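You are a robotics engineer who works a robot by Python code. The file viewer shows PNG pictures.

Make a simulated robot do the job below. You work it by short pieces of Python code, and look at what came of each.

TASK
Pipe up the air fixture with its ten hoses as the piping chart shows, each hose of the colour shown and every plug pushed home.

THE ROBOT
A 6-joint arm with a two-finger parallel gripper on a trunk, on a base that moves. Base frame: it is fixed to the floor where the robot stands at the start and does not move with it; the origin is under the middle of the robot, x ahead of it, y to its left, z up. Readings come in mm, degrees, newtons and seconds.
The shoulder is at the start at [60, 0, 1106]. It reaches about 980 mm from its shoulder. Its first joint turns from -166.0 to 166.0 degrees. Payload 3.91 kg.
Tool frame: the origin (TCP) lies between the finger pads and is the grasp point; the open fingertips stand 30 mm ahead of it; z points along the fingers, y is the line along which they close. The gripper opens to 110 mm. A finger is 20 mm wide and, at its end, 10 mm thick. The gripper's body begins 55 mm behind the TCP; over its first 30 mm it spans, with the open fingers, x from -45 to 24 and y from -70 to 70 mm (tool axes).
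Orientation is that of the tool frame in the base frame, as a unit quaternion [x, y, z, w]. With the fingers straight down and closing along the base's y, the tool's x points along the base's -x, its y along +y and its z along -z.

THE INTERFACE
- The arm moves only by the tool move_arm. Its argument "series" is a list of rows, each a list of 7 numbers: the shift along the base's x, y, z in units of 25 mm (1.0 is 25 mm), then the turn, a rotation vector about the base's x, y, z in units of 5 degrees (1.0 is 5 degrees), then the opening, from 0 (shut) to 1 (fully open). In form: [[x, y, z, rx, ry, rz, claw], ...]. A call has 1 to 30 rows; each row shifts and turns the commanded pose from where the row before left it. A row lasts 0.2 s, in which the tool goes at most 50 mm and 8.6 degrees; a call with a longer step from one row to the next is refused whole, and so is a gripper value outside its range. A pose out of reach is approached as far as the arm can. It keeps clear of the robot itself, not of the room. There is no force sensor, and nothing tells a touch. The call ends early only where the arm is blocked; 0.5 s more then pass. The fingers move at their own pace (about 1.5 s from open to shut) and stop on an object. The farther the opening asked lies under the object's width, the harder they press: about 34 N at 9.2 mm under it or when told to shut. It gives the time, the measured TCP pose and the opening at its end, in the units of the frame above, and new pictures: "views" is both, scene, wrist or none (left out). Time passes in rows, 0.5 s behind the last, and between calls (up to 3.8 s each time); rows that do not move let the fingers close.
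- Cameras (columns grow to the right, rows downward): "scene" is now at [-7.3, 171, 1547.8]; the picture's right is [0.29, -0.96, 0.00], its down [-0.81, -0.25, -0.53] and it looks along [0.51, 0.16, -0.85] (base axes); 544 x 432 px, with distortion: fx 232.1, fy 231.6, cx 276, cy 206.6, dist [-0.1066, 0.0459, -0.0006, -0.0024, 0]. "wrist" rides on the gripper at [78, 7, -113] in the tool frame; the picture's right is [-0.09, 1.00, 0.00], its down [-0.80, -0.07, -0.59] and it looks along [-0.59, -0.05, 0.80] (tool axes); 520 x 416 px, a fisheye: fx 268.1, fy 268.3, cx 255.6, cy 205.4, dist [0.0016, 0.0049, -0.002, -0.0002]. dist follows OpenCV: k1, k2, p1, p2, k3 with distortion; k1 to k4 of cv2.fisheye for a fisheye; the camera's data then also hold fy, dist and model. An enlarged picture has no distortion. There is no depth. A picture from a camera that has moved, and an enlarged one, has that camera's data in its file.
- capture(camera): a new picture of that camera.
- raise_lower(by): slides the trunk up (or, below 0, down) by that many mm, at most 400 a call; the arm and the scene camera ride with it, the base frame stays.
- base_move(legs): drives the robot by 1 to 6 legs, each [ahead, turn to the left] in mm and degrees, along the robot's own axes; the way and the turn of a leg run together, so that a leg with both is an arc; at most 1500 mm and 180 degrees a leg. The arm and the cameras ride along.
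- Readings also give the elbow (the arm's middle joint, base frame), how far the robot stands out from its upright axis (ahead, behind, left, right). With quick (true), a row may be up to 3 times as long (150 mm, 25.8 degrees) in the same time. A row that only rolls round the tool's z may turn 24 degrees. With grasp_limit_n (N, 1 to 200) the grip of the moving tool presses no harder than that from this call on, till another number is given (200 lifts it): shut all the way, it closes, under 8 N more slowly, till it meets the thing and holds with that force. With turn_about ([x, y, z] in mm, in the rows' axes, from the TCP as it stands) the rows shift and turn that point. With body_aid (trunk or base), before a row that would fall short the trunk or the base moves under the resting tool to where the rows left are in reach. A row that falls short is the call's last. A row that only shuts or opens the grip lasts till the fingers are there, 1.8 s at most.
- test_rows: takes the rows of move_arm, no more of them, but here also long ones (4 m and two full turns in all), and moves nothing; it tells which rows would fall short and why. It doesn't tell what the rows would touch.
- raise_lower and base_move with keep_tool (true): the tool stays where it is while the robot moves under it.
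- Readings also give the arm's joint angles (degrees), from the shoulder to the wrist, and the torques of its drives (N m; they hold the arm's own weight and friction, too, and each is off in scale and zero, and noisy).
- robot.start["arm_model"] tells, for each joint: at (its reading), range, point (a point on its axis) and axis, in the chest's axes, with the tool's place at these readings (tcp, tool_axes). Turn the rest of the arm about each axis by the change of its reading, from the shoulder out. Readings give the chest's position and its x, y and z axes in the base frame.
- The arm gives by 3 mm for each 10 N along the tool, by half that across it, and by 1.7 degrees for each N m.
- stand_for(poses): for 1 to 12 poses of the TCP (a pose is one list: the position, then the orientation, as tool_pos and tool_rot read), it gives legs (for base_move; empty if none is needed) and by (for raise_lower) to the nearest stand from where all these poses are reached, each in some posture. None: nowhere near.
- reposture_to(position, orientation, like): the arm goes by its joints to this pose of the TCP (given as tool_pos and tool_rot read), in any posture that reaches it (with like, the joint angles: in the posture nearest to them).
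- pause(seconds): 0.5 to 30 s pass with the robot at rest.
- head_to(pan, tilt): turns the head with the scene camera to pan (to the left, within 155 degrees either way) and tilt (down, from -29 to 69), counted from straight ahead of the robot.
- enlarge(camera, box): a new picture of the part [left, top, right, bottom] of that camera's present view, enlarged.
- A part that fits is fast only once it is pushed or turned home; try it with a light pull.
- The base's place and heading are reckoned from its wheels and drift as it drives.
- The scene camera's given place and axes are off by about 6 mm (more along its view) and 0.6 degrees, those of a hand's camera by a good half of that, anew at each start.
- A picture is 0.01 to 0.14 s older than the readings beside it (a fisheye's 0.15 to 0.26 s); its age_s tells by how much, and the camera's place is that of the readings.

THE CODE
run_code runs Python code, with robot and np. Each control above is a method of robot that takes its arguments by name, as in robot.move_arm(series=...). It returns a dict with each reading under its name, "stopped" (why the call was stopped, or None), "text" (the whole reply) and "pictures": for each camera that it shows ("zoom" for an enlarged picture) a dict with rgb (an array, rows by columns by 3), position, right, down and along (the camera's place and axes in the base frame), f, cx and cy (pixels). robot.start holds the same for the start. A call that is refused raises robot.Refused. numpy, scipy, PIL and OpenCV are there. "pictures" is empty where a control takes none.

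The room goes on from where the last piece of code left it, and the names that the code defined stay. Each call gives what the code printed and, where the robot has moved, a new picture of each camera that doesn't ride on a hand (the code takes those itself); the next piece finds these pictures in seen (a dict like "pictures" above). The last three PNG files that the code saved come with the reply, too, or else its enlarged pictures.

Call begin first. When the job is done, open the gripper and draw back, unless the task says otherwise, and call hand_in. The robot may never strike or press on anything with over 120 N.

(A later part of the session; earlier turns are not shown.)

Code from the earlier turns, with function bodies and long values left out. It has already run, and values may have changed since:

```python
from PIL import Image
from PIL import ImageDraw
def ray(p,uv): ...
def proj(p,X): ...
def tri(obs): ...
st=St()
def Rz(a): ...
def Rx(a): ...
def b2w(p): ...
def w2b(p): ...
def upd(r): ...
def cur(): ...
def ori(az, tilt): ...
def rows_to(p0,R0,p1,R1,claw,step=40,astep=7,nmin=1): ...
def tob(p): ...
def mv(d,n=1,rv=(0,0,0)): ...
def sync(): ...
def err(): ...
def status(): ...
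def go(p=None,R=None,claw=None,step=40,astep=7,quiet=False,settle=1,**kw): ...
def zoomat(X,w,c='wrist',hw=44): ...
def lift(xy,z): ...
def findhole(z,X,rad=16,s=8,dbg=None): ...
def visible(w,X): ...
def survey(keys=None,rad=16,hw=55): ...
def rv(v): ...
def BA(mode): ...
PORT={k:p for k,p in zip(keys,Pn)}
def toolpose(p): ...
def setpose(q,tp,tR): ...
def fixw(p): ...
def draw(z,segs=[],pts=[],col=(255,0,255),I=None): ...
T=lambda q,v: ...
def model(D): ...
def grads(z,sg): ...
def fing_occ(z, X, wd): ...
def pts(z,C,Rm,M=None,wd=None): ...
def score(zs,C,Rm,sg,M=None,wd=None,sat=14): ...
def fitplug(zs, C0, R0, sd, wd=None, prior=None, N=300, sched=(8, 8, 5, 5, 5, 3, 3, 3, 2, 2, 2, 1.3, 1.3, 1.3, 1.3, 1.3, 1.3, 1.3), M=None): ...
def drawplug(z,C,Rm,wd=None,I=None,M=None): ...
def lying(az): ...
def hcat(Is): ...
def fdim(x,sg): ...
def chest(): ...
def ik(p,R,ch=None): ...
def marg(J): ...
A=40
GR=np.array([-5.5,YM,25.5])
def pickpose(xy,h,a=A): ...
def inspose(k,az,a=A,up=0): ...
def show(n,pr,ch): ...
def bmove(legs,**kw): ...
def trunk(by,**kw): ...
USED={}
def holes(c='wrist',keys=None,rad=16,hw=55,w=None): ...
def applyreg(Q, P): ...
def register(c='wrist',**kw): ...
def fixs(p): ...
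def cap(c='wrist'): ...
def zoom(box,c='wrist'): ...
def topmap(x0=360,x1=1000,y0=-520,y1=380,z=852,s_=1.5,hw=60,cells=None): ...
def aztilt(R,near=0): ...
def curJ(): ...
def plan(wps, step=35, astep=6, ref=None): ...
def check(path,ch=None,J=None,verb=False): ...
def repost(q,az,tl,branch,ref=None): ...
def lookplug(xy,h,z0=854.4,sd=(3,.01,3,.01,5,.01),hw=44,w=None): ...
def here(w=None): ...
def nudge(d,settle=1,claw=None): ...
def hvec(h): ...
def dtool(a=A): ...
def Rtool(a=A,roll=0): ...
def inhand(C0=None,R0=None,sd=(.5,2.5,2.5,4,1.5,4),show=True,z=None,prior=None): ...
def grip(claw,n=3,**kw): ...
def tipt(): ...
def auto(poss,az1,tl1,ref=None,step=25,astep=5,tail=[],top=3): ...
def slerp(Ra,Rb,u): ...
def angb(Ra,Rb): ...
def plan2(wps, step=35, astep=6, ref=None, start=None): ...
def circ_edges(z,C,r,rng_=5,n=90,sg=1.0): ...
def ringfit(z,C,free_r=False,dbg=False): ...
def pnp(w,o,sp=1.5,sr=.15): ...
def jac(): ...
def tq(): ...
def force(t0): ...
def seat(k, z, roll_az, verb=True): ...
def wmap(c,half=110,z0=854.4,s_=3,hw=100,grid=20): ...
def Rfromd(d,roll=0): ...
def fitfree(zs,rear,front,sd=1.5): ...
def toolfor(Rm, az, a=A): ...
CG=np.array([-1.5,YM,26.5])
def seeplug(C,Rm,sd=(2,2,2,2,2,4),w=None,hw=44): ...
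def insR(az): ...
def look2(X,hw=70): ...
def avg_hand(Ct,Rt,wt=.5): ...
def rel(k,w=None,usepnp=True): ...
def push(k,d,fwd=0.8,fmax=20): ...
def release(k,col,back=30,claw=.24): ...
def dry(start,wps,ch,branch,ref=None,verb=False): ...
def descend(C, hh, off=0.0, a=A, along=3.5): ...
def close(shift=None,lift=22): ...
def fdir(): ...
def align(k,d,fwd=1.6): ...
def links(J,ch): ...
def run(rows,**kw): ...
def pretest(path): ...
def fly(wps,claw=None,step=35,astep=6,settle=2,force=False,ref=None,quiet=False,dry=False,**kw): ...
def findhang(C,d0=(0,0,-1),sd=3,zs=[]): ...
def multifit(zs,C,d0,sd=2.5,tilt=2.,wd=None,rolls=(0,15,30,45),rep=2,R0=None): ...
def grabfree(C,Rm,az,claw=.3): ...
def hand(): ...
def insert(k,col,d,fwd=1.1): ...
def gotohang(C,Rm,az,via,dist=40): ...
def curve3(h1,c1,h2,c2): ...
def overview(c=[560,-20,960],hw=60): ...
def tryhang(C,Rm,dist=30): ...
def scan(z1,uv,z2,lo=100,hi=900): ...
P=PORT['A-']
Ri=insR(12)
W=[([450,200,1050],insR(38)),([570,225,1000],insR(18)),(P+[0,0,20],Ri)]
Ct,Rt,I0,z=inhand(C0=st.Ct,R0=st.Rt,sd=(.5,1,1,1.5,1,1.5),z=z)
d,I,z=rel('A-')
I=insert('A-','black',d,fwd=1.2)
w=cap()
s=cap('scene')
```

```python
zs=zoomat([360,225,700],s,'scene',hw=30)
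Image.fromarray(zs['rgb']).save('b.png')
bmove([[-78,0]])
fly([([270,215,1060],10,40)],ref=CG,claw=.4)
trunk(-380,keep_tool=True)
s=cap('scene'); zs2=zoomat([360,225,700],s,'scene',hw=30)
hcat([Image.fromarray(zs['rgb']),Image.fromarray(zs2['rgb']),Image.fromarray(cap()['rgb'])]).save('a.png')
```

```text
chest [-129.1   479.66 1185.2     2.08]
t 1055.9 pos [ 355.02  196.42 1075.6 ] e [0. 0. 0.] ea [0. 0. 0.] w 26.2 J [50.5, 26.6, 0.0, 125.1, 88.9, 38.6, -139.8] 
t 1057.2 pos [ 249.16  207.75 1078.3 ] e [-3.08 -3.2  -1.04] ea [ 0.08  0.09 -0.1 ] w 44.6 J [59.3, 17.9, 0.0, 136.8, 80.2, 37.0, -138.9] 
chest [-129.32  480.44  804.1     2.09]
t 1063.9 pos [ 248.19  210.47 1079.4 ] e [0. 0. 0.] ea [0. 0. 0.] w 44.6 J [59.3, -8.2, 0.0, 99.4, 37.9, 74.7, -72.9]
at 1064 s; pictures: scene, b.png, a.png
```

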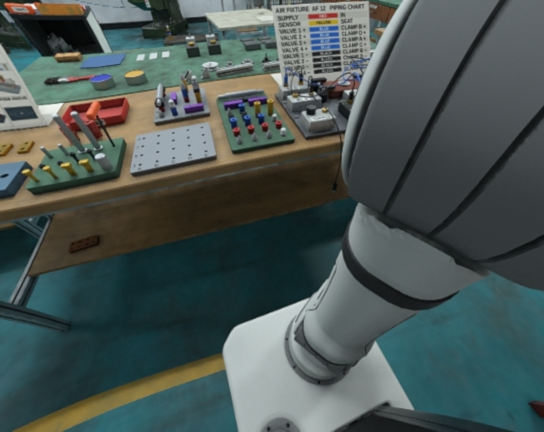

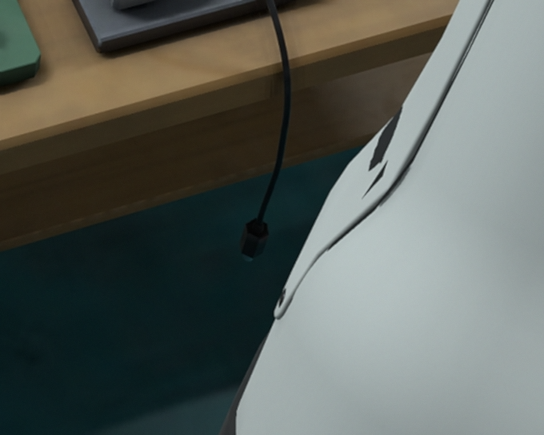

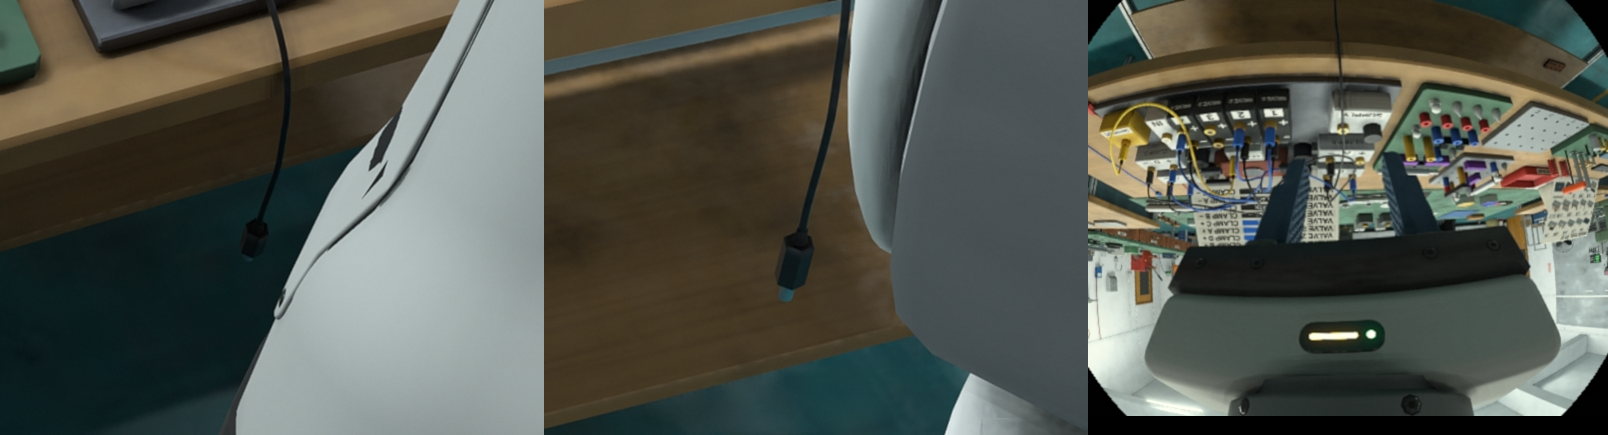

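```python
X,e=tri([(zs,(255,240)),(zs2,(794-544,263))]); print(X,e)
o=register(rad=12); print(o.keys())
Rm=Rfromd(np.array([0,0,-1.]),0); tryhang(X,Rm,dist=50)
```

```text
[356.5  230.39 675.33] [np.float64(0.4), np.float64(0.4)]
reg n 4 shift [ 0.68 -0.74] ang 0.06 res 0.52
dict_keys(['A+', '3-', '3+', 'IN'])
-60 [  16.   17.  140. -103.   28.  143.] 7
-30 [  33.   13.  146.  177.   19. -178.] -13
0 [  50.   17.  139.   99.   29. -142.] 8
30 [  56.   26.  122.   61.   47. -134.] 25
60 [  55.   36.  103.   41.   66. -138.] 34
at 1064 s; pictures: 2014_zoom.png, 2015_zoom.png
```

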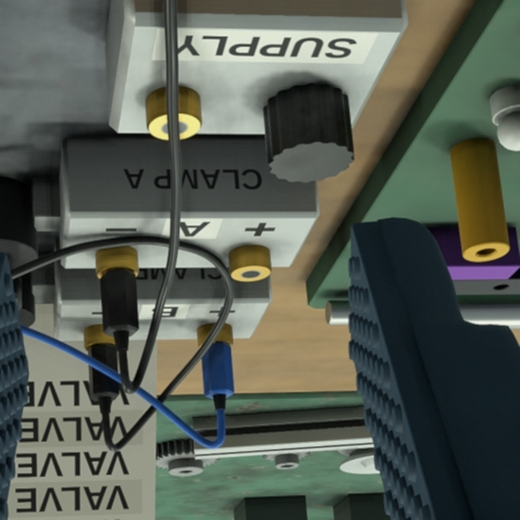

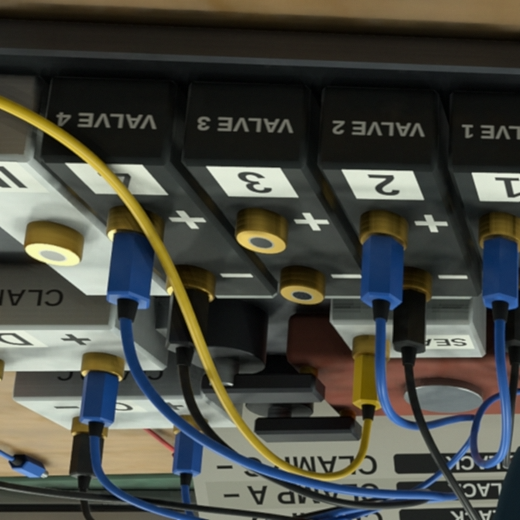

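```python
Rg=toolfor(Rm,15,A)
fly([([260,205,850],Rg),(X+Rg@dtool(130)*45,Rg)],ref=CG,claw=.4,settle=4)
w=cap(); z=zoomat(X,w)
C,Rm=multifit([z],X,np.array([0,0,-1.]),sd=3,tilt=3,wd=st.r['width'])
hcat([Image.fromarray(w['rgb']),drawplug(z,C,Rm)]).save('a.png'); tryhang(C,Rm)
```

```text
t 1067.4 pos [294.95 213.67 693.  ] e [-0.76  0.5  -1.67] ea [-0.08 -0.19 -0.21] w 44.6 J [54.0, 21.9, 0.0, 131.1, 78.6, 37.1, -136.5] 
[0.57, 0.57, 0.57, 0.57, 0.57, 0.57, 0.57, 0.45]
plug [360.01 232.3  676.27] d [ 0. -0. -1.] vertex az 41.7 s 0.58
-48 [  23.   16.  140. -127.   22.  151.] 7
-18 [  39.   16.  141.  142.   20. -158.] 6
12 [  51.   21.  131.   83.   34. -135.] 16
42 [  54.   30.  115.   54.   53. -134.] 32
72 [  51.   39.   97.   36.   71. -141.] 31
at 1067 s; pictures: scene, a.png
```

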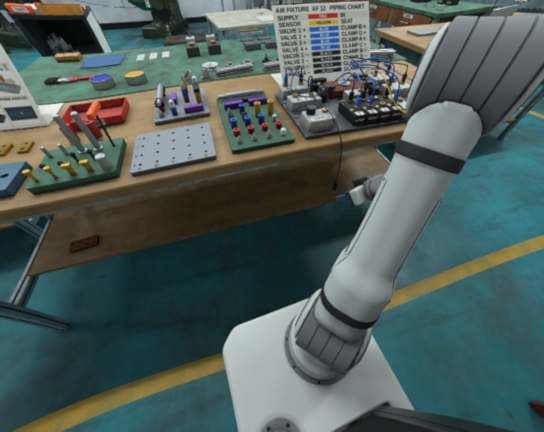

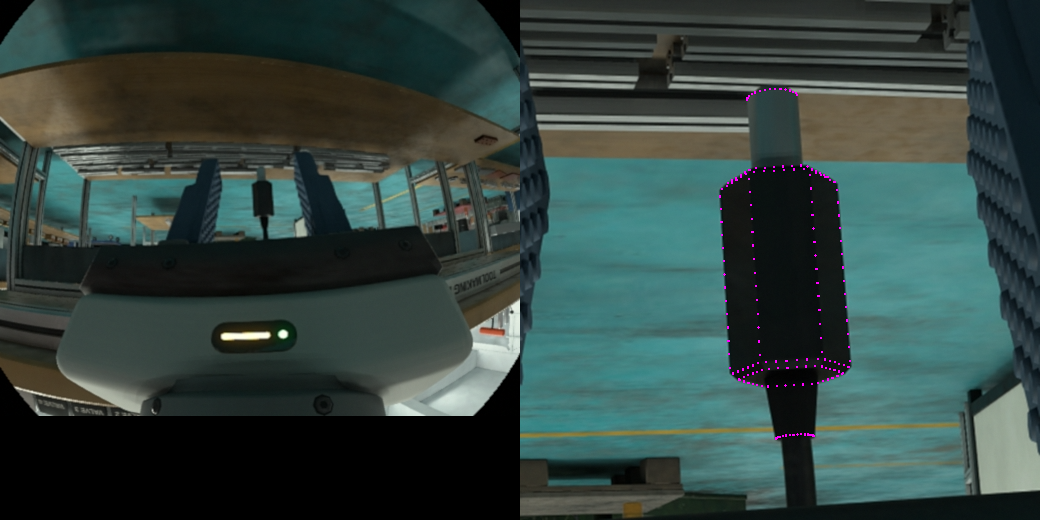

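```python
I=grabfree(C,Rm,11.7); I.save('a.png')
```

```text
plug [359.73 231.9  676.8 ] d [-0.03 -0.01 -1.  ] s 0.51 | tool [-22.61   1.11  41.  ] a 41.8 side -0.0
plug [359.28 231.12 675.89] d [-0. -0. -1.] s 0.5 | tool [-0.48  1.96 24.78] a 40.3 side 0.0
[-2.07  0.66  0.66]
[0.49, 0.49, 0.32, 0.3]
plug [359.44 231.76 676.66] d [ 0. -0. -1.] vertex az 41.6 s 0.49
in hand [-1.42  0.81 26.25] along/below 3.2 -2.6 a 40.2 side -0.2 w 14.3
at 1072 s; pictures: scene, a.png
```

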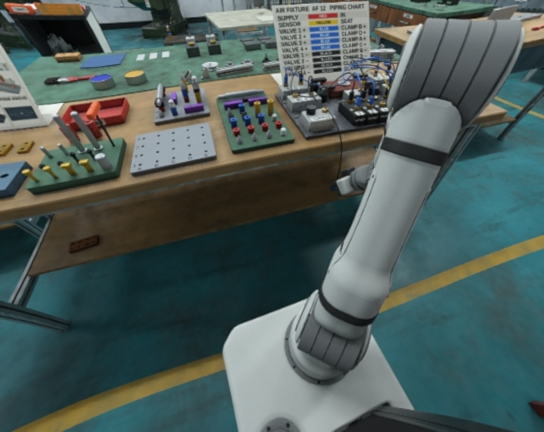

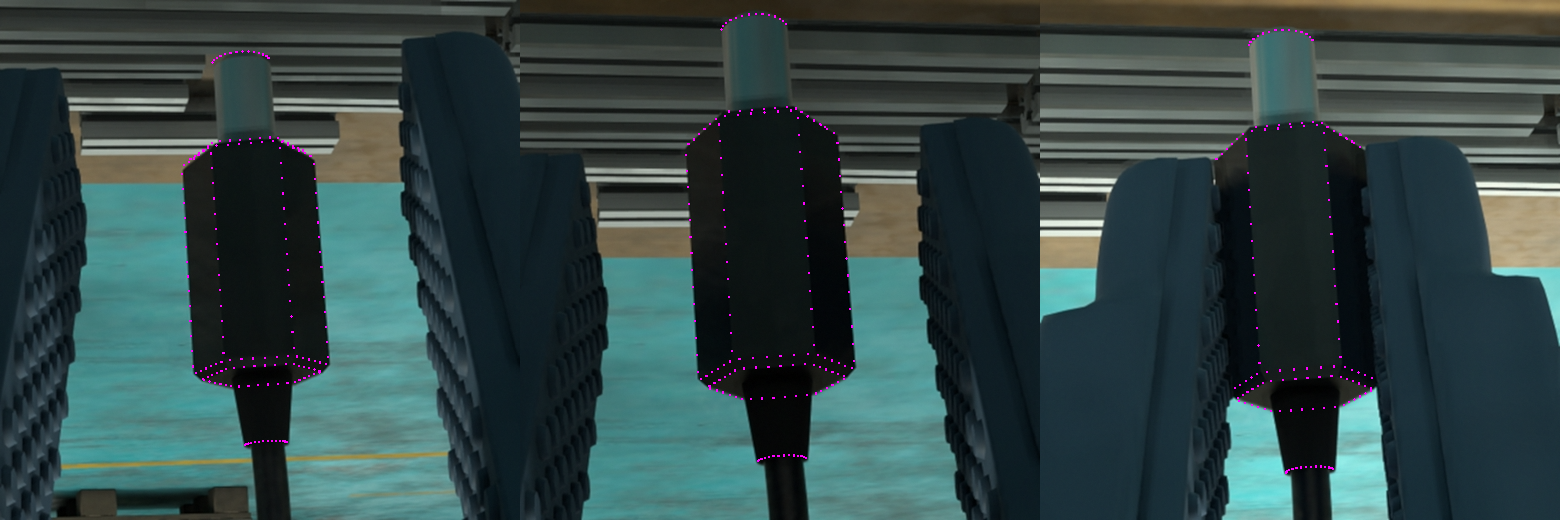

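```python
P=PORT['3-']
W=[([320,215,700],insR(12)),([310,200,860],insR(10)),([340,150,980],insR(5)),([400,60,975],insR(0))]
fly(W,ref=st.Ct,step=25,settle=3)
w=cap(); 
hcat([Image.fromarray(w['rgb']),Image.fromarray(zoomat(P+[0,0,25],w,hw=90)['rgb']),Image.fromarray(zoomat([500,150,930],cap('scene'),'scene',hw=55)['rgb'])]).save('a.png')
```

```text
t 1076.5 pos [382.76  60.52 991.3 ] e [ 0.79  1.39 -2.83] ea [ 0.08 -0.4  -0.06] w 14.3 J [54.9, 18.1, 0.0, 81.7, 37.4, 59.0, -66.4]
at 1076 s; pictures: scene, a.png
```

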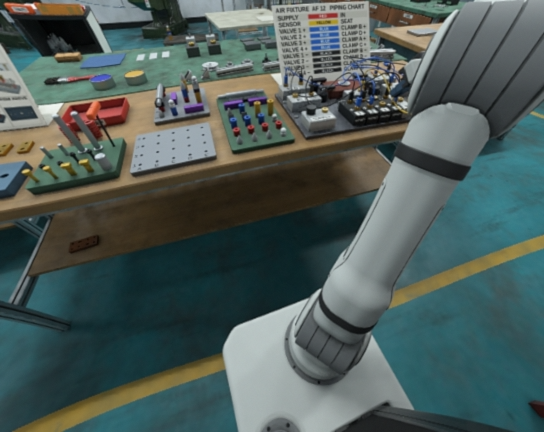

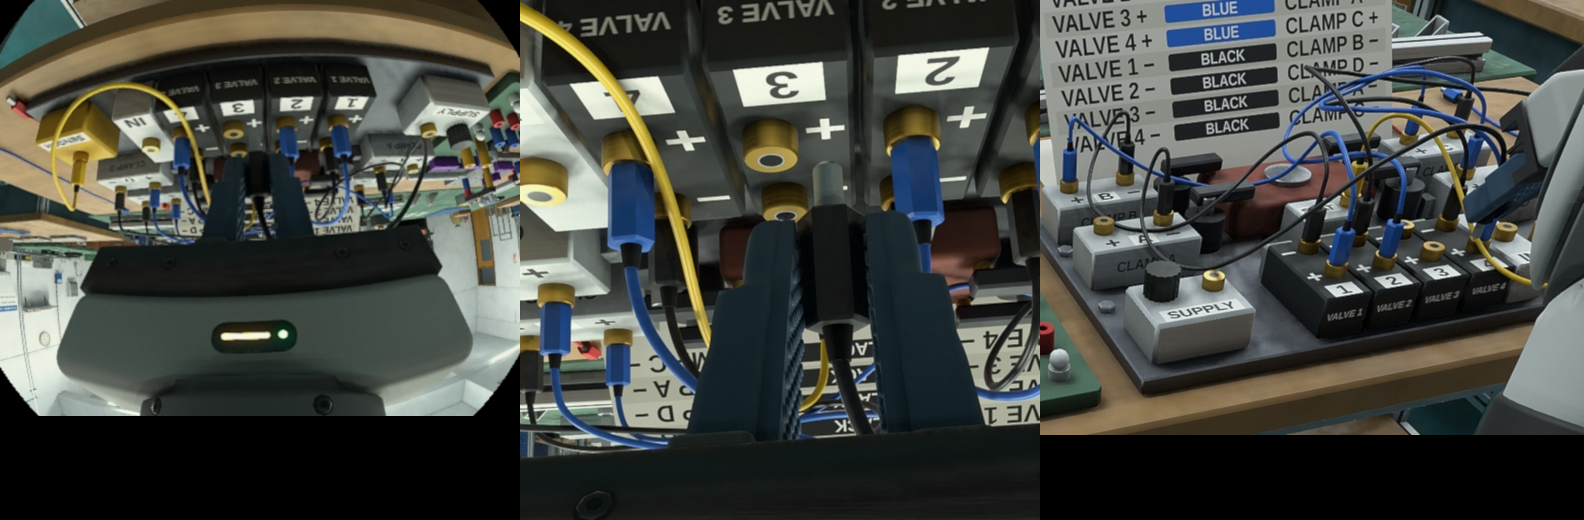

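```python
Ri=insR(0)
fly([([425,41,932],Ri),(P+[-1,0,17],Ri)],ref=tipt(),step=15,settle=3)
st.off=np.zeros(3)
d,I,z=rel('3-')
hcat([I,Image.fromarray(cap()['rgb']),Image.fromarray(zoomat([500,80,950],cap('scene'),'scene',hw=45)['rgb'])]).save('a.png')
```

```text
t 1078.9 pos [495.04  40.08 971.7 ] e [ 3.95  1.66 -1.57] ea [ 0.08 -0.4  -0.06] w 14.3 J [47.8, 32.4, 0.0, 62.5, 33.1, 59.0, -56.4] 
ring [ 4.79  2.54 15.64] n 82 off [-1.56 -1.37  0.65]
pnp ['3+', 'IN', '3-'] [ 0.99  1.26 -0.39  0.07 -0.08  0.21] 0.4
   by pnp [ 4.28  2.55 15.93]
at 1079 s; pictures: scene, a.png
```

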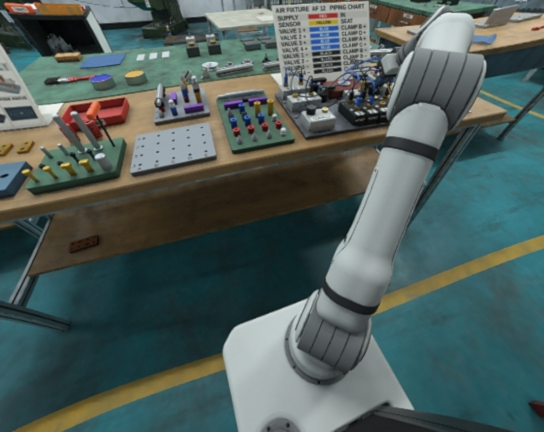

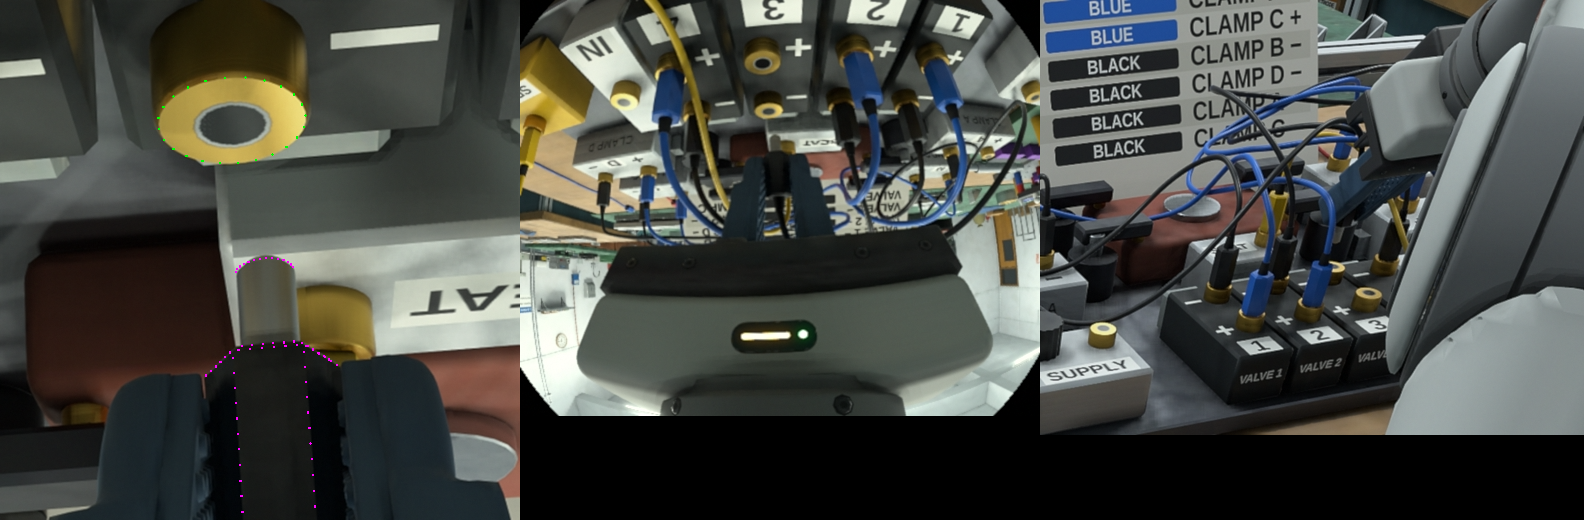

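```python
I=insert('3-','black',d,fwd=1.2); I.save('a.png')
```

```text
ring [ 0.95 -1.04  4.77] n 84 off [-1.76  0.99  0.49]
0 cmd z -0.5 meas [ 0.89 -0.98 -1.11] F [-0.1   0.75  0.26]
1 cmd z -3.5 meas [ 1.55 -1.32 -4.34] F [0.89 2.   1.92]
2 cmd z -6.5 meas [ 0.09 -0.89 -5.45] F [-0.21  4.71  5.18]
3 cmd z -9.5 meas [ 1.42 -1.29 -7.22] F [2.01 1.4  5.14]
4 cmd z -12.5 meas [ 0.97 -1.12 -8.25] F [4.1  1.49 8.09]
5 cmd z -15.5 meas [ 1.37 -1.18 -9.5 ] F [ 1.58 -0.04 11.55]
6 cmd z -18.5 meas [  0.76  -1.51 -14.06] F [ 0.87  0.21 10.63]
7 cmd z -21.5 meas [  0.91  -0.93 -13.71] F [ 2.9  -1.03 14.82]
8 cmd z -24.5 meas [  1.01  -0.66 -14.13] F [ 1.   -0.12 19.79]
9 cmd z -27.5 meas [  2.04  -1.13 -13.68] F [ 3.99  0.22 24.99]
in-hole forward offset 1.07 depth -13.9
at 1090 s; pictures: scene, a.png
```

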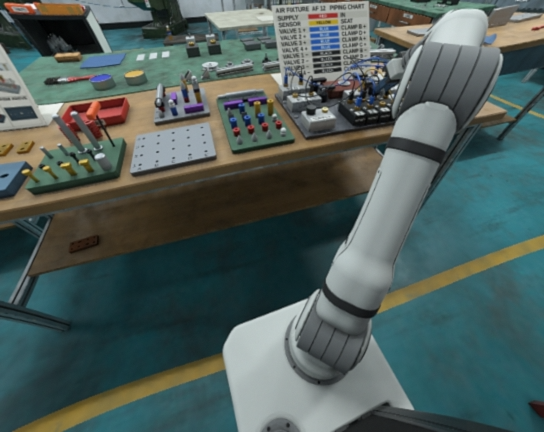

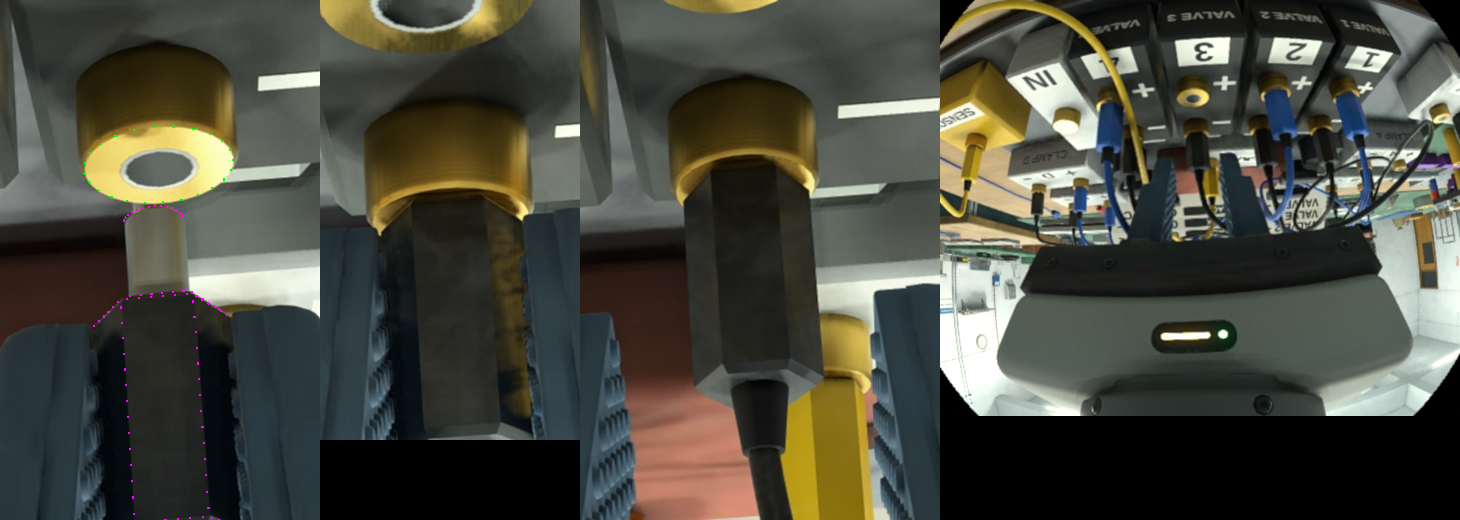

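```python
go(st.cp-fdir()*70+[0,0,15],settle=1)
fly([([330,120,1050],0,40),([330,250,1100],0,35)],ref=GR)
w=cap(); I1=Image.fromarray(w['rgb']); I2=Image.fromarray(zoomat([520,150,930],w,hw=110)['rgb'])
trunk(311)
c=chest(); print(c)
bmove([[20-c[0],0],[0,90-c[3]],[-163-c[1]-5,0],[0,-90]])
upd(robot.head_to(pan=0,tilt=50))
hcat([I1,I2]).save('a.png')
```

```text
t 1091.2 pos [400.94  38.21 981.1 ] e [0.19 0.5  0.6 ] ea [-0.21  0.15 -0.08] w 26.4 J [54.8, 22.6, 0.0, 76.7, 36.6, 59.5, -65.8] 
t 1093.7 pos [ 312.29  249.66 1119.9 ] e [1.42 0.56 2.17] ea [-0.04 -0.41 -0.16] w 26.4 J [43.5, -7.1, 0.0, 90.4, 24.0, 70.2, -44.2] 
chest [-130.29  481.55 1114.5     2.03]
t 1098.4 pos [ 311.59  249.73 1430.4 ] e [0. 0. 0.] ea [0. 0. 0.] w 26.4 J [43.4, -6.8, 0.0, 90.0, 23.7, 70.8, -43.9] 
[-130.29  481.55 1114.5     2.03]
chest [  33.28 -127.71 1114.3     0.65]
t 1112.8 pos [ 469.85 -369.75 1431.  ] e [0. 0. 0.] ea [0. 0. 0.] w 26.4 J [43.4, -6.8, 0.0, 89.9, 23.6, 70.8, -43.8]
at 1114 s; pictures: scene, a.png
```

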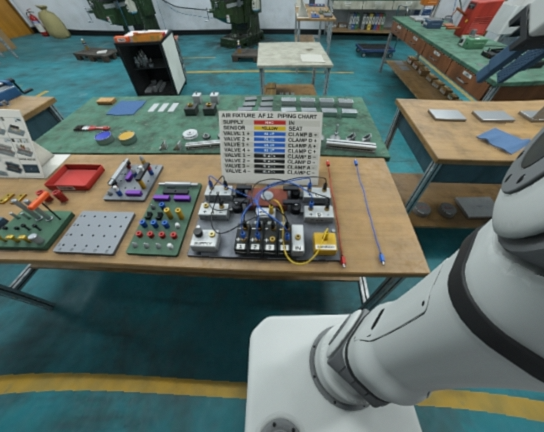

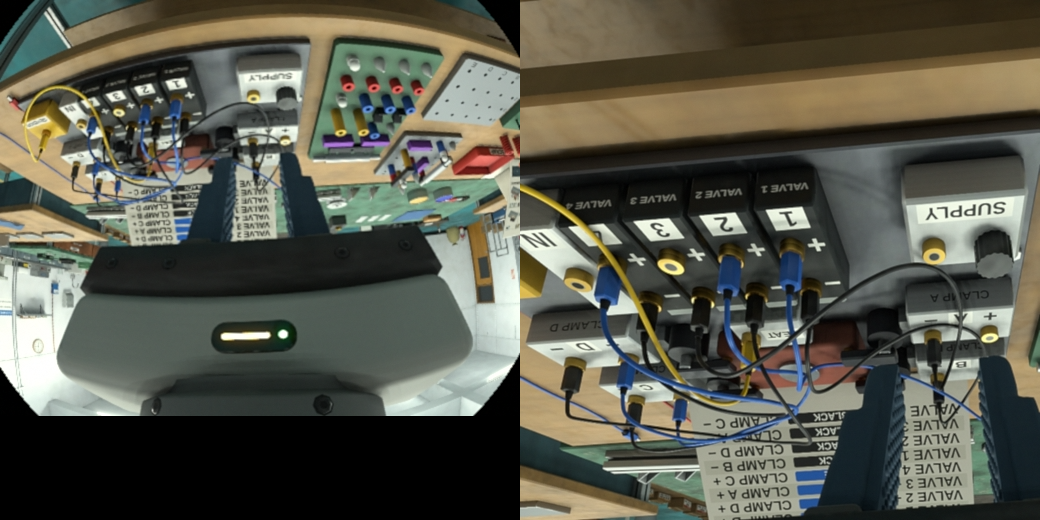

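```python
o=register('scene',rad=25,hw=30); print(o.keys(),chest())
s=cap('scene'); z=zoomat([650,-230,860],s,'scene',hw=62)
I=Image.fromarray(z['rgb']); D=ImageDraw.Draw(I)
for X in [[935,-345,854.4],[424,-335,854.4],[928,-211,854.4],[412,-199,854.4]]+[PORT[k] for k in ('IN','3+')]:
    u,v=proj(z,np.array(X,float)).ravel(); D.ellipse([u-2,v-2,u+2,v+2],outline=(0,255,0))
I.resize((I.size[0]*2,I.size[1]*2),Image.LANCZOS).save('a.png')
```

```text
reg n 4 shift [-7.83  3.49] ang -1.12 res 0.18
dict_keys(['A+', '3+', 'IN', 'SUP']) [  46.1  -140.2  1114.3     1.76]
at 1114 s; pictures: a.png
```

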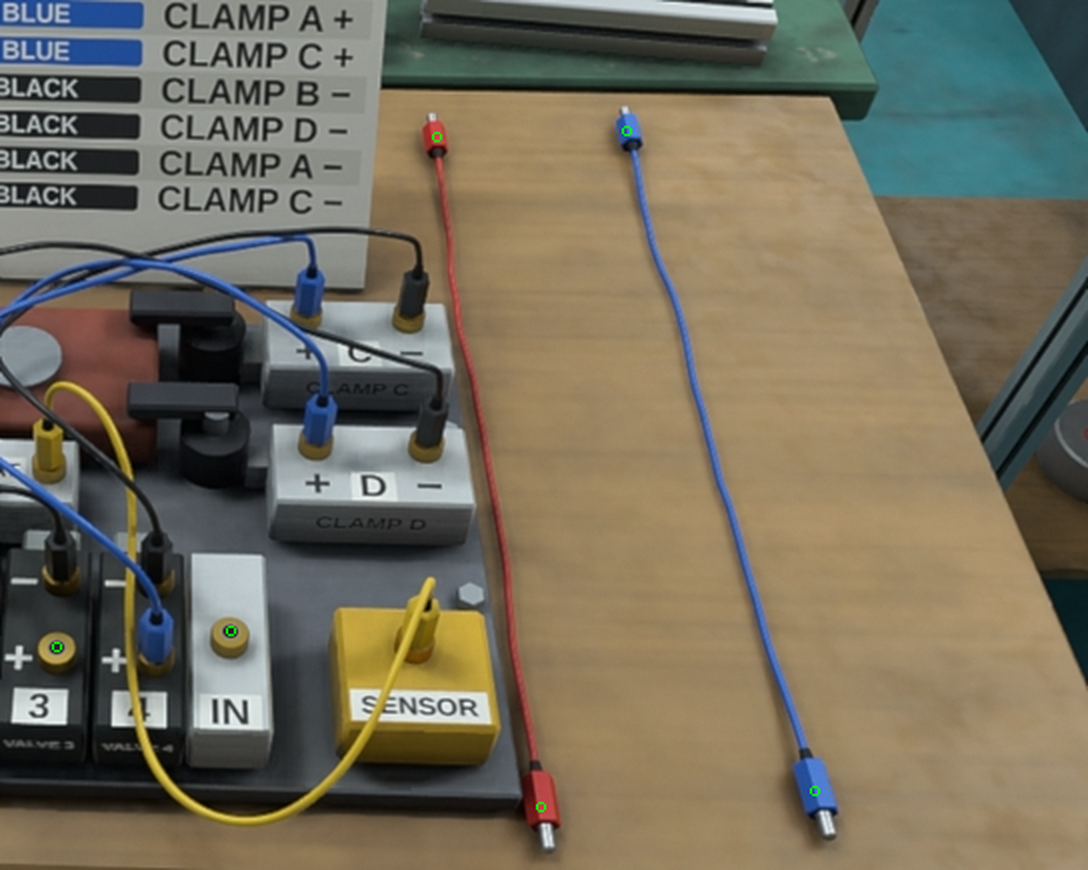

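```python
fly([([600,-345,1300],0,30)],ref=GR)
repost([790,-345,1170],180,-40,1)
fly([([935,-345,905],180,-50)],ref=GR,claw=.24,settle=3)
C,hh,I,z=lookplug([935,-345],0)
hcat([I,Image.fromarray(cap()['rgb'])]).save('a.png')
```

```text
t 1115.9 pos [ 579.56 -348.07 1318.9 ] e [-2.93 -2.17 -0.43] ea [-0.08 -0.08 -0.06] w 26.4 J [31.0, 2.4, 0.0, 96.1, 17.0, 55.9, -35.7] 
want [  23.   28.   84. -155.  -33.  -38.]
t 1120.9 pos [ 778.85 -343.69 1191.8 ] e [ 1.03  0.41 -1.27] ea [ 0.07 -0.16  0.1 ] w 26.4 J [22.6, 27.7, 0.0, 84.0, -154.8, -32.6, -37.8] 
t 1123.6 pos [ 920.19 -344.83  927.1 ] e [ 1.19 -0.73  1.5 ] ea [0.21 0.1  0.13] w 26.4 J [19.2, 63.4, 0.0, 65.2, -101.7, -13.8, -89.3] 
flat fit [ 935.62 -347.92  854.47] -3.4 0.58 free fit [ 935.22 -347.92  856.08] [ 1.   -0.06 -0.02] 0.58 [-0.02  1.61 -0.4   1.07  0.02  0.13]
at 1124 s; pictures: scene, a.png
```

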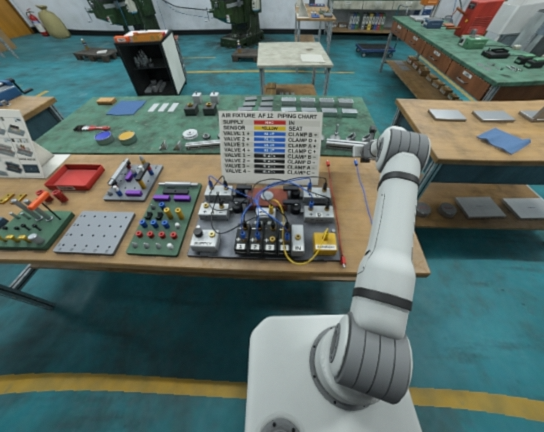

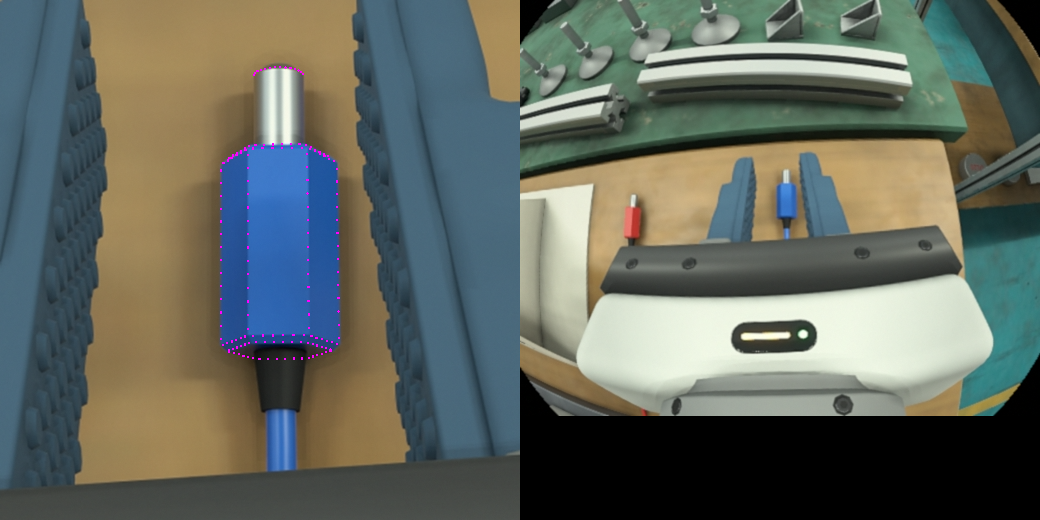

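```python
R=ori(179,-50); print(ik(C-R@GR,R))
I=descend(C,-1.0)
hcat([I,Image.fromarray(cap()['rgb'])]).save('a.png'); status()
```

```text
[array([19.16, 68.62, 63.09, 92.43, 12.5 , 76.8 ]), array([  19.16,   68.62,   63.09,  -87.57,  -12.5 , -103.2 ])]
flat fit [ 934.77 -347.92  854.66] -3.3 0.52 free fit [ 934.06 -347.97  857.05] [ 1.   -0.06 -0.02] 0.53 [-0.09  2.39 -0.69  1.33 -0.07  0.56]
corr [-2.55 -0.95 -2.78]
flat fit [ 935.35 -348.13  854.35] -3.5 0.55 free fit [ 935.03 -348.1   855.46] [ 1.   -0.06 -0.02] 0.55 [ 0.02  1.11 -0.32  0.95 -0.1   0.7 ]
corr [ 0.24  0.16 -4.82]
z 856.9280031063943 F [ 7.19 -1.62 -4.06]
z 856.1457515208593 F [ 2.31 -0.58  0.42]
flat fit [ 934.74 -348.87  854.38] -3.3 0.54 free fit [ 934.34 -348.89  855.58] [ 1.   -0.06 -0.02] 0.54 [-0.05  1.2  -0.4   0.88  0.03 -0.1 ]
in tool [-3.68  0.9  30.44]
t 1127.2 pos [ 914.85 -347.11  877.2 ] e [0.68 0.24 2.67] ea [ 0.1  -0.1  -0.05] w 26.4 J [19.3, 67.8, 0.0, 64.7, -83.5, -12.7, -107.4]
at 1127 s; pictures: scene, a.png
```

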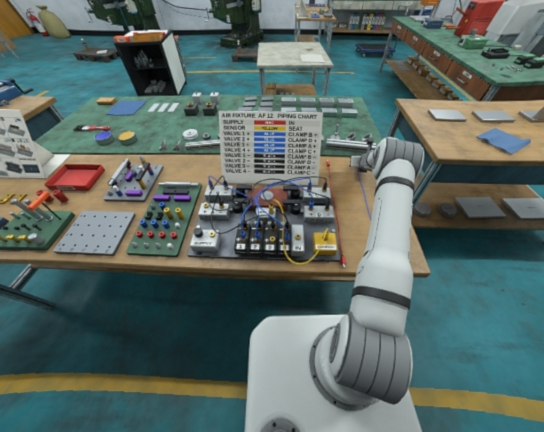

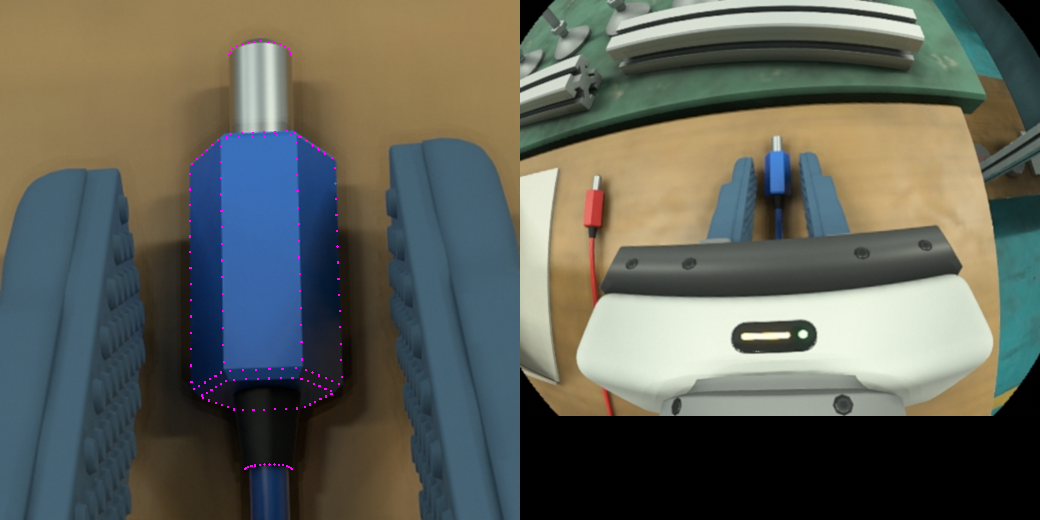

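```python
nudge([0.5,0,-1.2],settle=1); status()
I=close(); hcat([I,Image.fromarray(cap()['rgb'])]).save('a.png')
```

```text
t 1127.7 pos [ 914.76 -347.09  877.2 ] e [0.08 0.26 3.87] ea [-0.08 -0.34  0.  ] w 26.4 J [19.3, 67.9, 0.0, 64.7, -82.7, -12.8, -108.2] 
in hand [-3.89  0.77 30.63] along/below 5.0 2.1 a 40.4 side 0.1 roll -1.5 s 0.54 w 14.4
at 1130 s; pictures: scene, a.png
```

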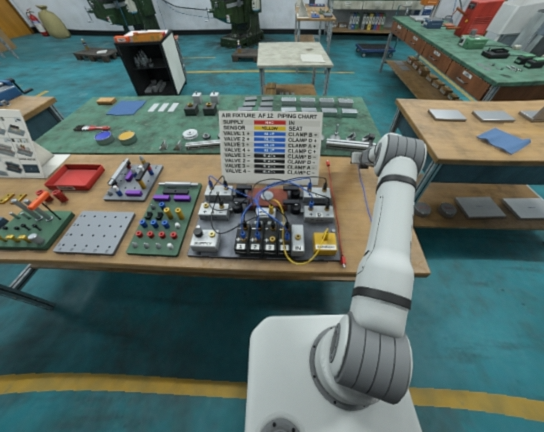

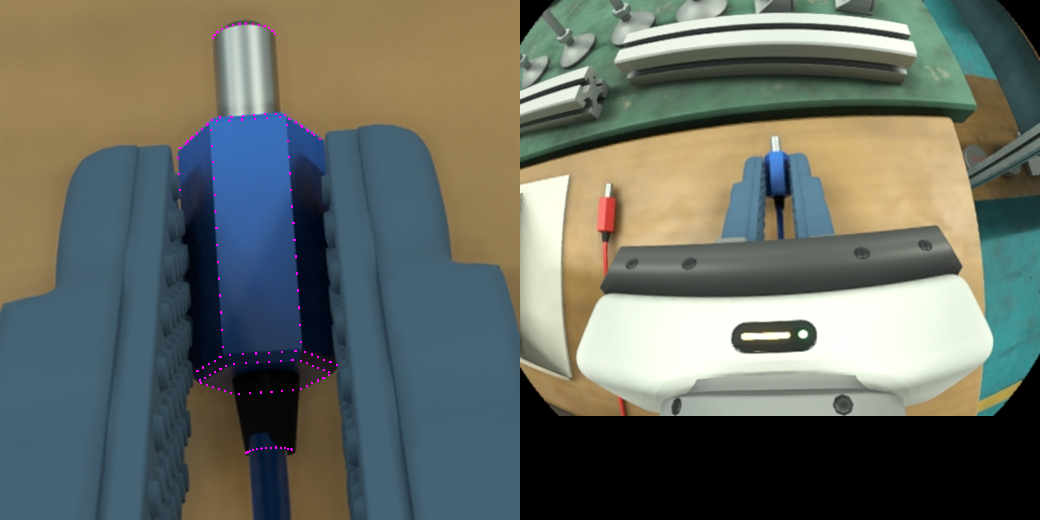

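```python
W=[([900,-345,1020],Rz(18)@st.cR),([790,-345,1175],200,-50),([640,-340,1280],205,-55),([500,-330,1325],205,-58),([520,-330,1450],205,-62),([540,-330,1620],205,-68)]
fly(W,ref=st.Ct,dry=2)
```

```text
[ 908. -348.  925.] [ 20.  62.  68. -97. -16. -97.]
[ 900. -349.  954.] [  21.   59.   69. -103.  -20.  -93.]
[ 893. -349.  984.] [  22.   57.   70. -108.  -24.  -90.]
[ 887. -350. 1013.] [  23.   54.   70. -113.  -28.  -88.]
[ 880. -350. 1043.] [  24.   52.   69. -117.  -33.  -87.]
[ 861. -351. 1069.] [  25.   48.   73. -117.  -34.  -87.]
[ 843. -351. 1094.] [  26.   44.   76. -118.  -35.  -87.]
[ 825. -351. 1120.] [  26.   40.   79. -119.  -37.  -86.]
[ 807. -351. 1146.] [  27.   36.   81. -121.  -39.  -85.]
[ 788. -351. 1172.] [  28.   33.   83. -122.  -40.  -84.]
[ 770. -351. 1198.] [  29.   29.   85. -124.  -43.  -83.]
[ 745. -351. 1215.] [  30.   25.   89. -122.  -44.  -85.]
[ 720. -351. 1232.] [  32.   22.   92. -121.  -46.  -87.]
[ 694. -350. 1249.] [  34.   18.   95. -121.  -49.  -88.]
[ 669. -350. 1266.] [  36.   15.   97. -120.  -51.  -90.]
[ 644. -349. 1284.] [  38.   11.   99. -120.  -54.  -91.]
[ 619. -349. 1301.] [  40.    8.  101. -120.  -57.  -92.]
[ 591. -347. 1310.] [  42.    5.  104. -119.  -59.  -93.]
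[ 563. -345. 1318.] [  44.    1.  107. -119.  -62.  -94.]
[ 534. -343. 1327.] [  47.   -2.  110. -119.  -64.  -95.]
[ 506. -341. 1336.] [  50.   -5.  112. -119.  -67.  -96.]
[ 478. -339. 1345.] [  54.   -8.  114. -119.  -71.  -97.]
[ 483. -340. 1375.] [  53.   -8.  109. -119.  -73.  -93.]
[ 487. -340. 1406.] [  53.   -8.  105. -119.  -75.  -89.]
[ 492. -340. 1437.] [  53.   -8.  100. -119.  -76.  -85.]
[ 497. -340. 1468.] [  52.   -7.   95. -119.  -78.  -82.]
[ 500. -340. 1501.] [  52.   -6.   90. -119.  -80.  -78.]
[ 504. -340. 1535.] [  52.   -5.   84. -118.  -82.  -74.]
[ 508. -340. 1568.] [  52.   -3.   77. -118.  -84.  -69.]
[ 512. -341. 1602.] [  52.   -0.   69. -117.  -85.  -65.]
[ 515. -341. 1635.] [  52.    2.   61. -116.  -87.  -60.]
(7, 9, array([  52.,    2.,   61., -116.,  -87.,  -60.])) every row is in reach
at 1130 s; pictures: scene
```

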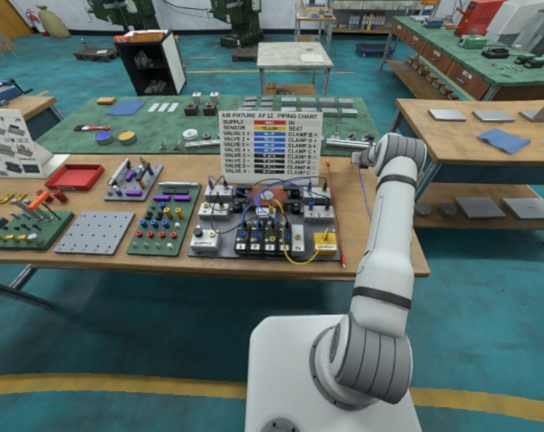

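```python
fly(W[:4],ref=st.Ct,step=25,settle=2)
s=cap('scene'); I1=Image.fromarray(zoomat([450,-335,950],s,'scene',hw=80)['rgb'])
fly(W[4:],ref=st.Ct,step=14,settle=5)
s=cap('scene'); I2=Image.fromarray(zoomat([500,-335,1100],s,'scene',hw=80)['rgb'])
hcat([I1,I2]).save('a.png')
```

```text
t 1136.7 pos [ 478.78 -341.24 1347.4 ] e [ 0.78 -1.83  2.86] ea [-0.1   0.09 -0.05] w 14.4 J [53.8, -8.0, 0.0, 113.1, -119.3, -71.1, -96.4] 
t 1142.9 pos [ 516.53 -341.18 1635.4 ] e [ 1.27 -0.49  0.31] ea [-0.17  0.03 -0.16] w 14.4 J [51.5, 2.3, 0.0, 61.1, -116.6, -87.0, -59.8]
at 1143 s; pictures: scene, a.png
```

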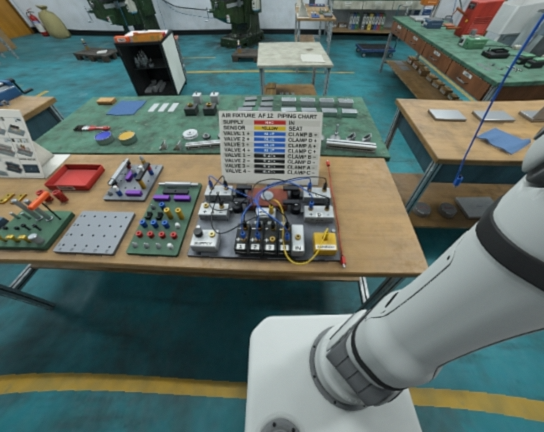

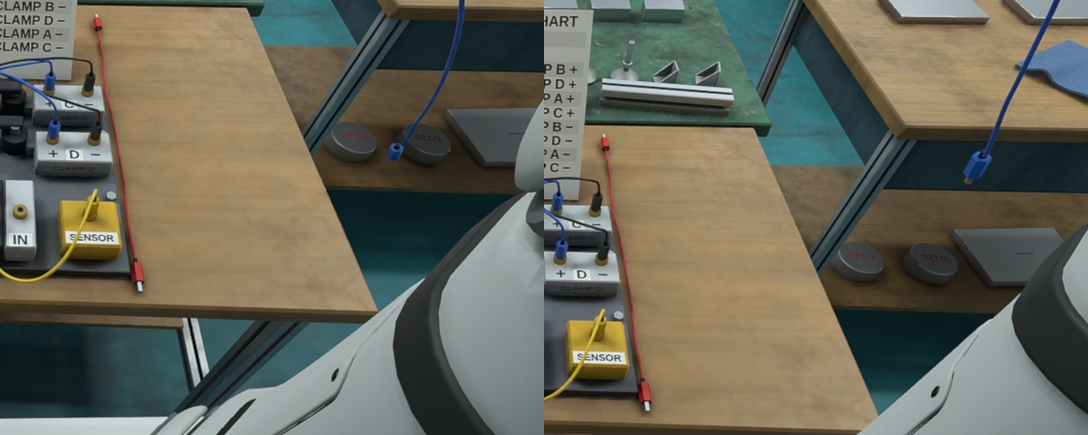

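```python
s=cap('scene'); r_=ray(s,(458,181)); print(s['position'],[ (s['position']+r_*(zz-s['position'][2])/r_[2]).round() for zz in (1100,1150,1200,1250,1300)])
upd(robot.head_to(pan=-40,tilt=15)); s=cap('scene')
hcat([Image.fromarray(s['rgb']),Image.fromarray(zoomat([500,-340,1560],s,'scene',hw=90)['rgb']),Image.fromarray(cap()['rgb'])]).save('a.png')
```

```text
[  49.89   11.25 1560.19] [array([ 554., -525., 1100.]), array([ 499., -467., 1150.]), array([ 444., -408., 1200.]), array([ 389., -350., 1250.]), array([ 335., -292., 1300.])]
at 1149 s; pictures: scene, a.png
```

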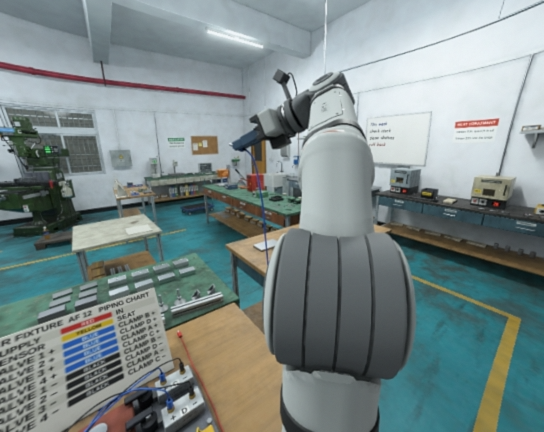

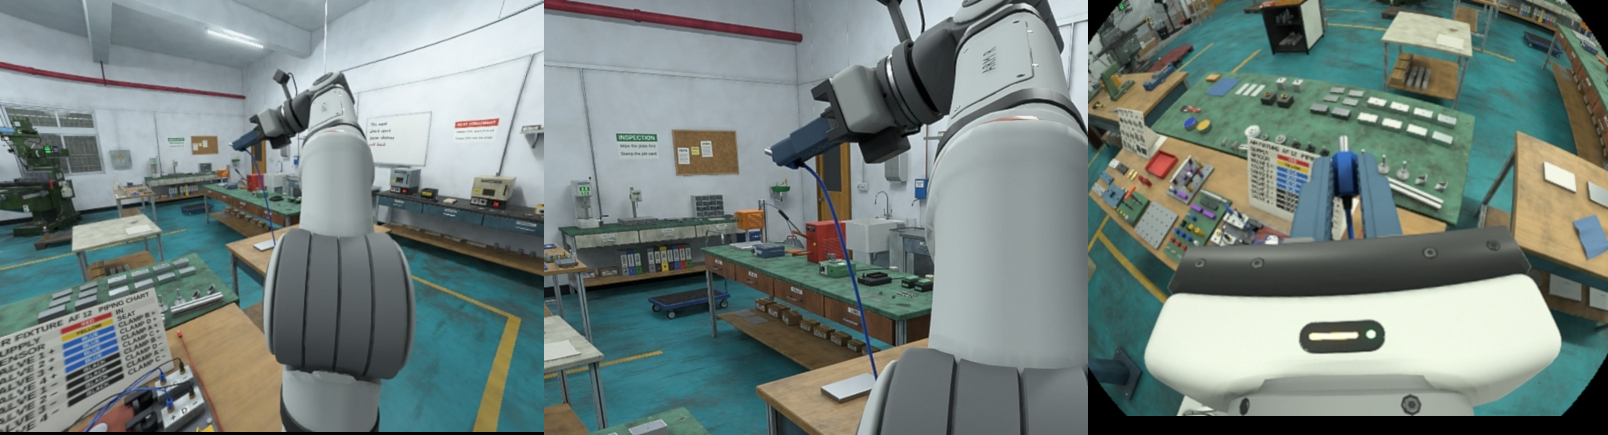

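```python
upd(robot.head_to(pan=-20,tilt=50))
upd(robot.pause(seconds=8))
trunk(70)
c=chest(); print(c)
bmove([[-45-c[0],0],[0,-90-c[3]],[-(480-c[1]),0]])
upd(robot.pause(seconds=4))
s=cap('scene')
```

```text
chest [  47.19 -140.34 1182.8     1.77]
t 1165.1 pos [ 517.85 -339.84 1704.8 ] e [0. 0. 0.] ea [0. 0. 0.] w 14.4 J [51.4, 2.6, 0.0, 60.4, -116.6, -87.2, -59.3] 
[  47.19 -140.34 1182.8     1.77]
chest [ -85.56  465.04 1182.9   -87.69]
t 1175.2 pos [-280.31   -6.39 1706.3 ] e [0. 0. 0.] ea [0. 0. 0.] w 14.4 J [51.4, 2.7, 0.0, 60.1, -116.6, -87.4, -59.1]
at 1180 s; pictures: scene
```

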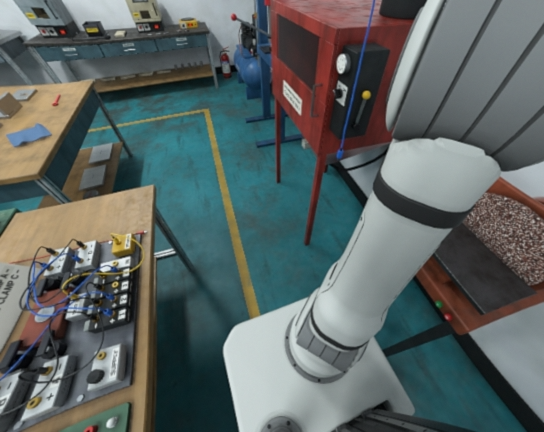

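```python
bmove([[0,88]])
upd(robot.pause(seconds=6))
o=register('scene',rad=25,hw=30); print(o.keys(),chest()); print(st.cp+st.cR@st.Ct)
s=cap('scene'); z=zoomat([540,180,910],s,'scene',hw=45)
I=Image.fromarray(z['rgb']); D=ImageDraw.Draw(I)
for k,P in PORT.items():
    u,v=proj(z,P).ravel(); D.ellipse([u-2,v-2,u+2,v+2],outline=(255,0,0) if k not in USED else (0,255,0))
I.resize((I.size[0]*2,I.size[1]*2),Image.LANCZOS).save('a.png')
```

```text
chest [ -85.88  452.29 1182.4     0.19]
t 1189.0 pos [ 380.19  240.71 1706.3 ] e [0. 0. 0.] ea [0. 0. 0.] w 14.4 J [51.5, 2.8, 0.0, 60.0, -116.4, -87.6, -59.2] 
reg n 4 shift [-0.36 -1.89] ang -0.05 res 0.13
dict_keys(['A+', 'SUP', '3+', 'IN']) [ -85.72  453.61 1182.4     0.25]
[ 405.39  252.63 1691.15]
at 1196 s; pictures: scene, a.png
```

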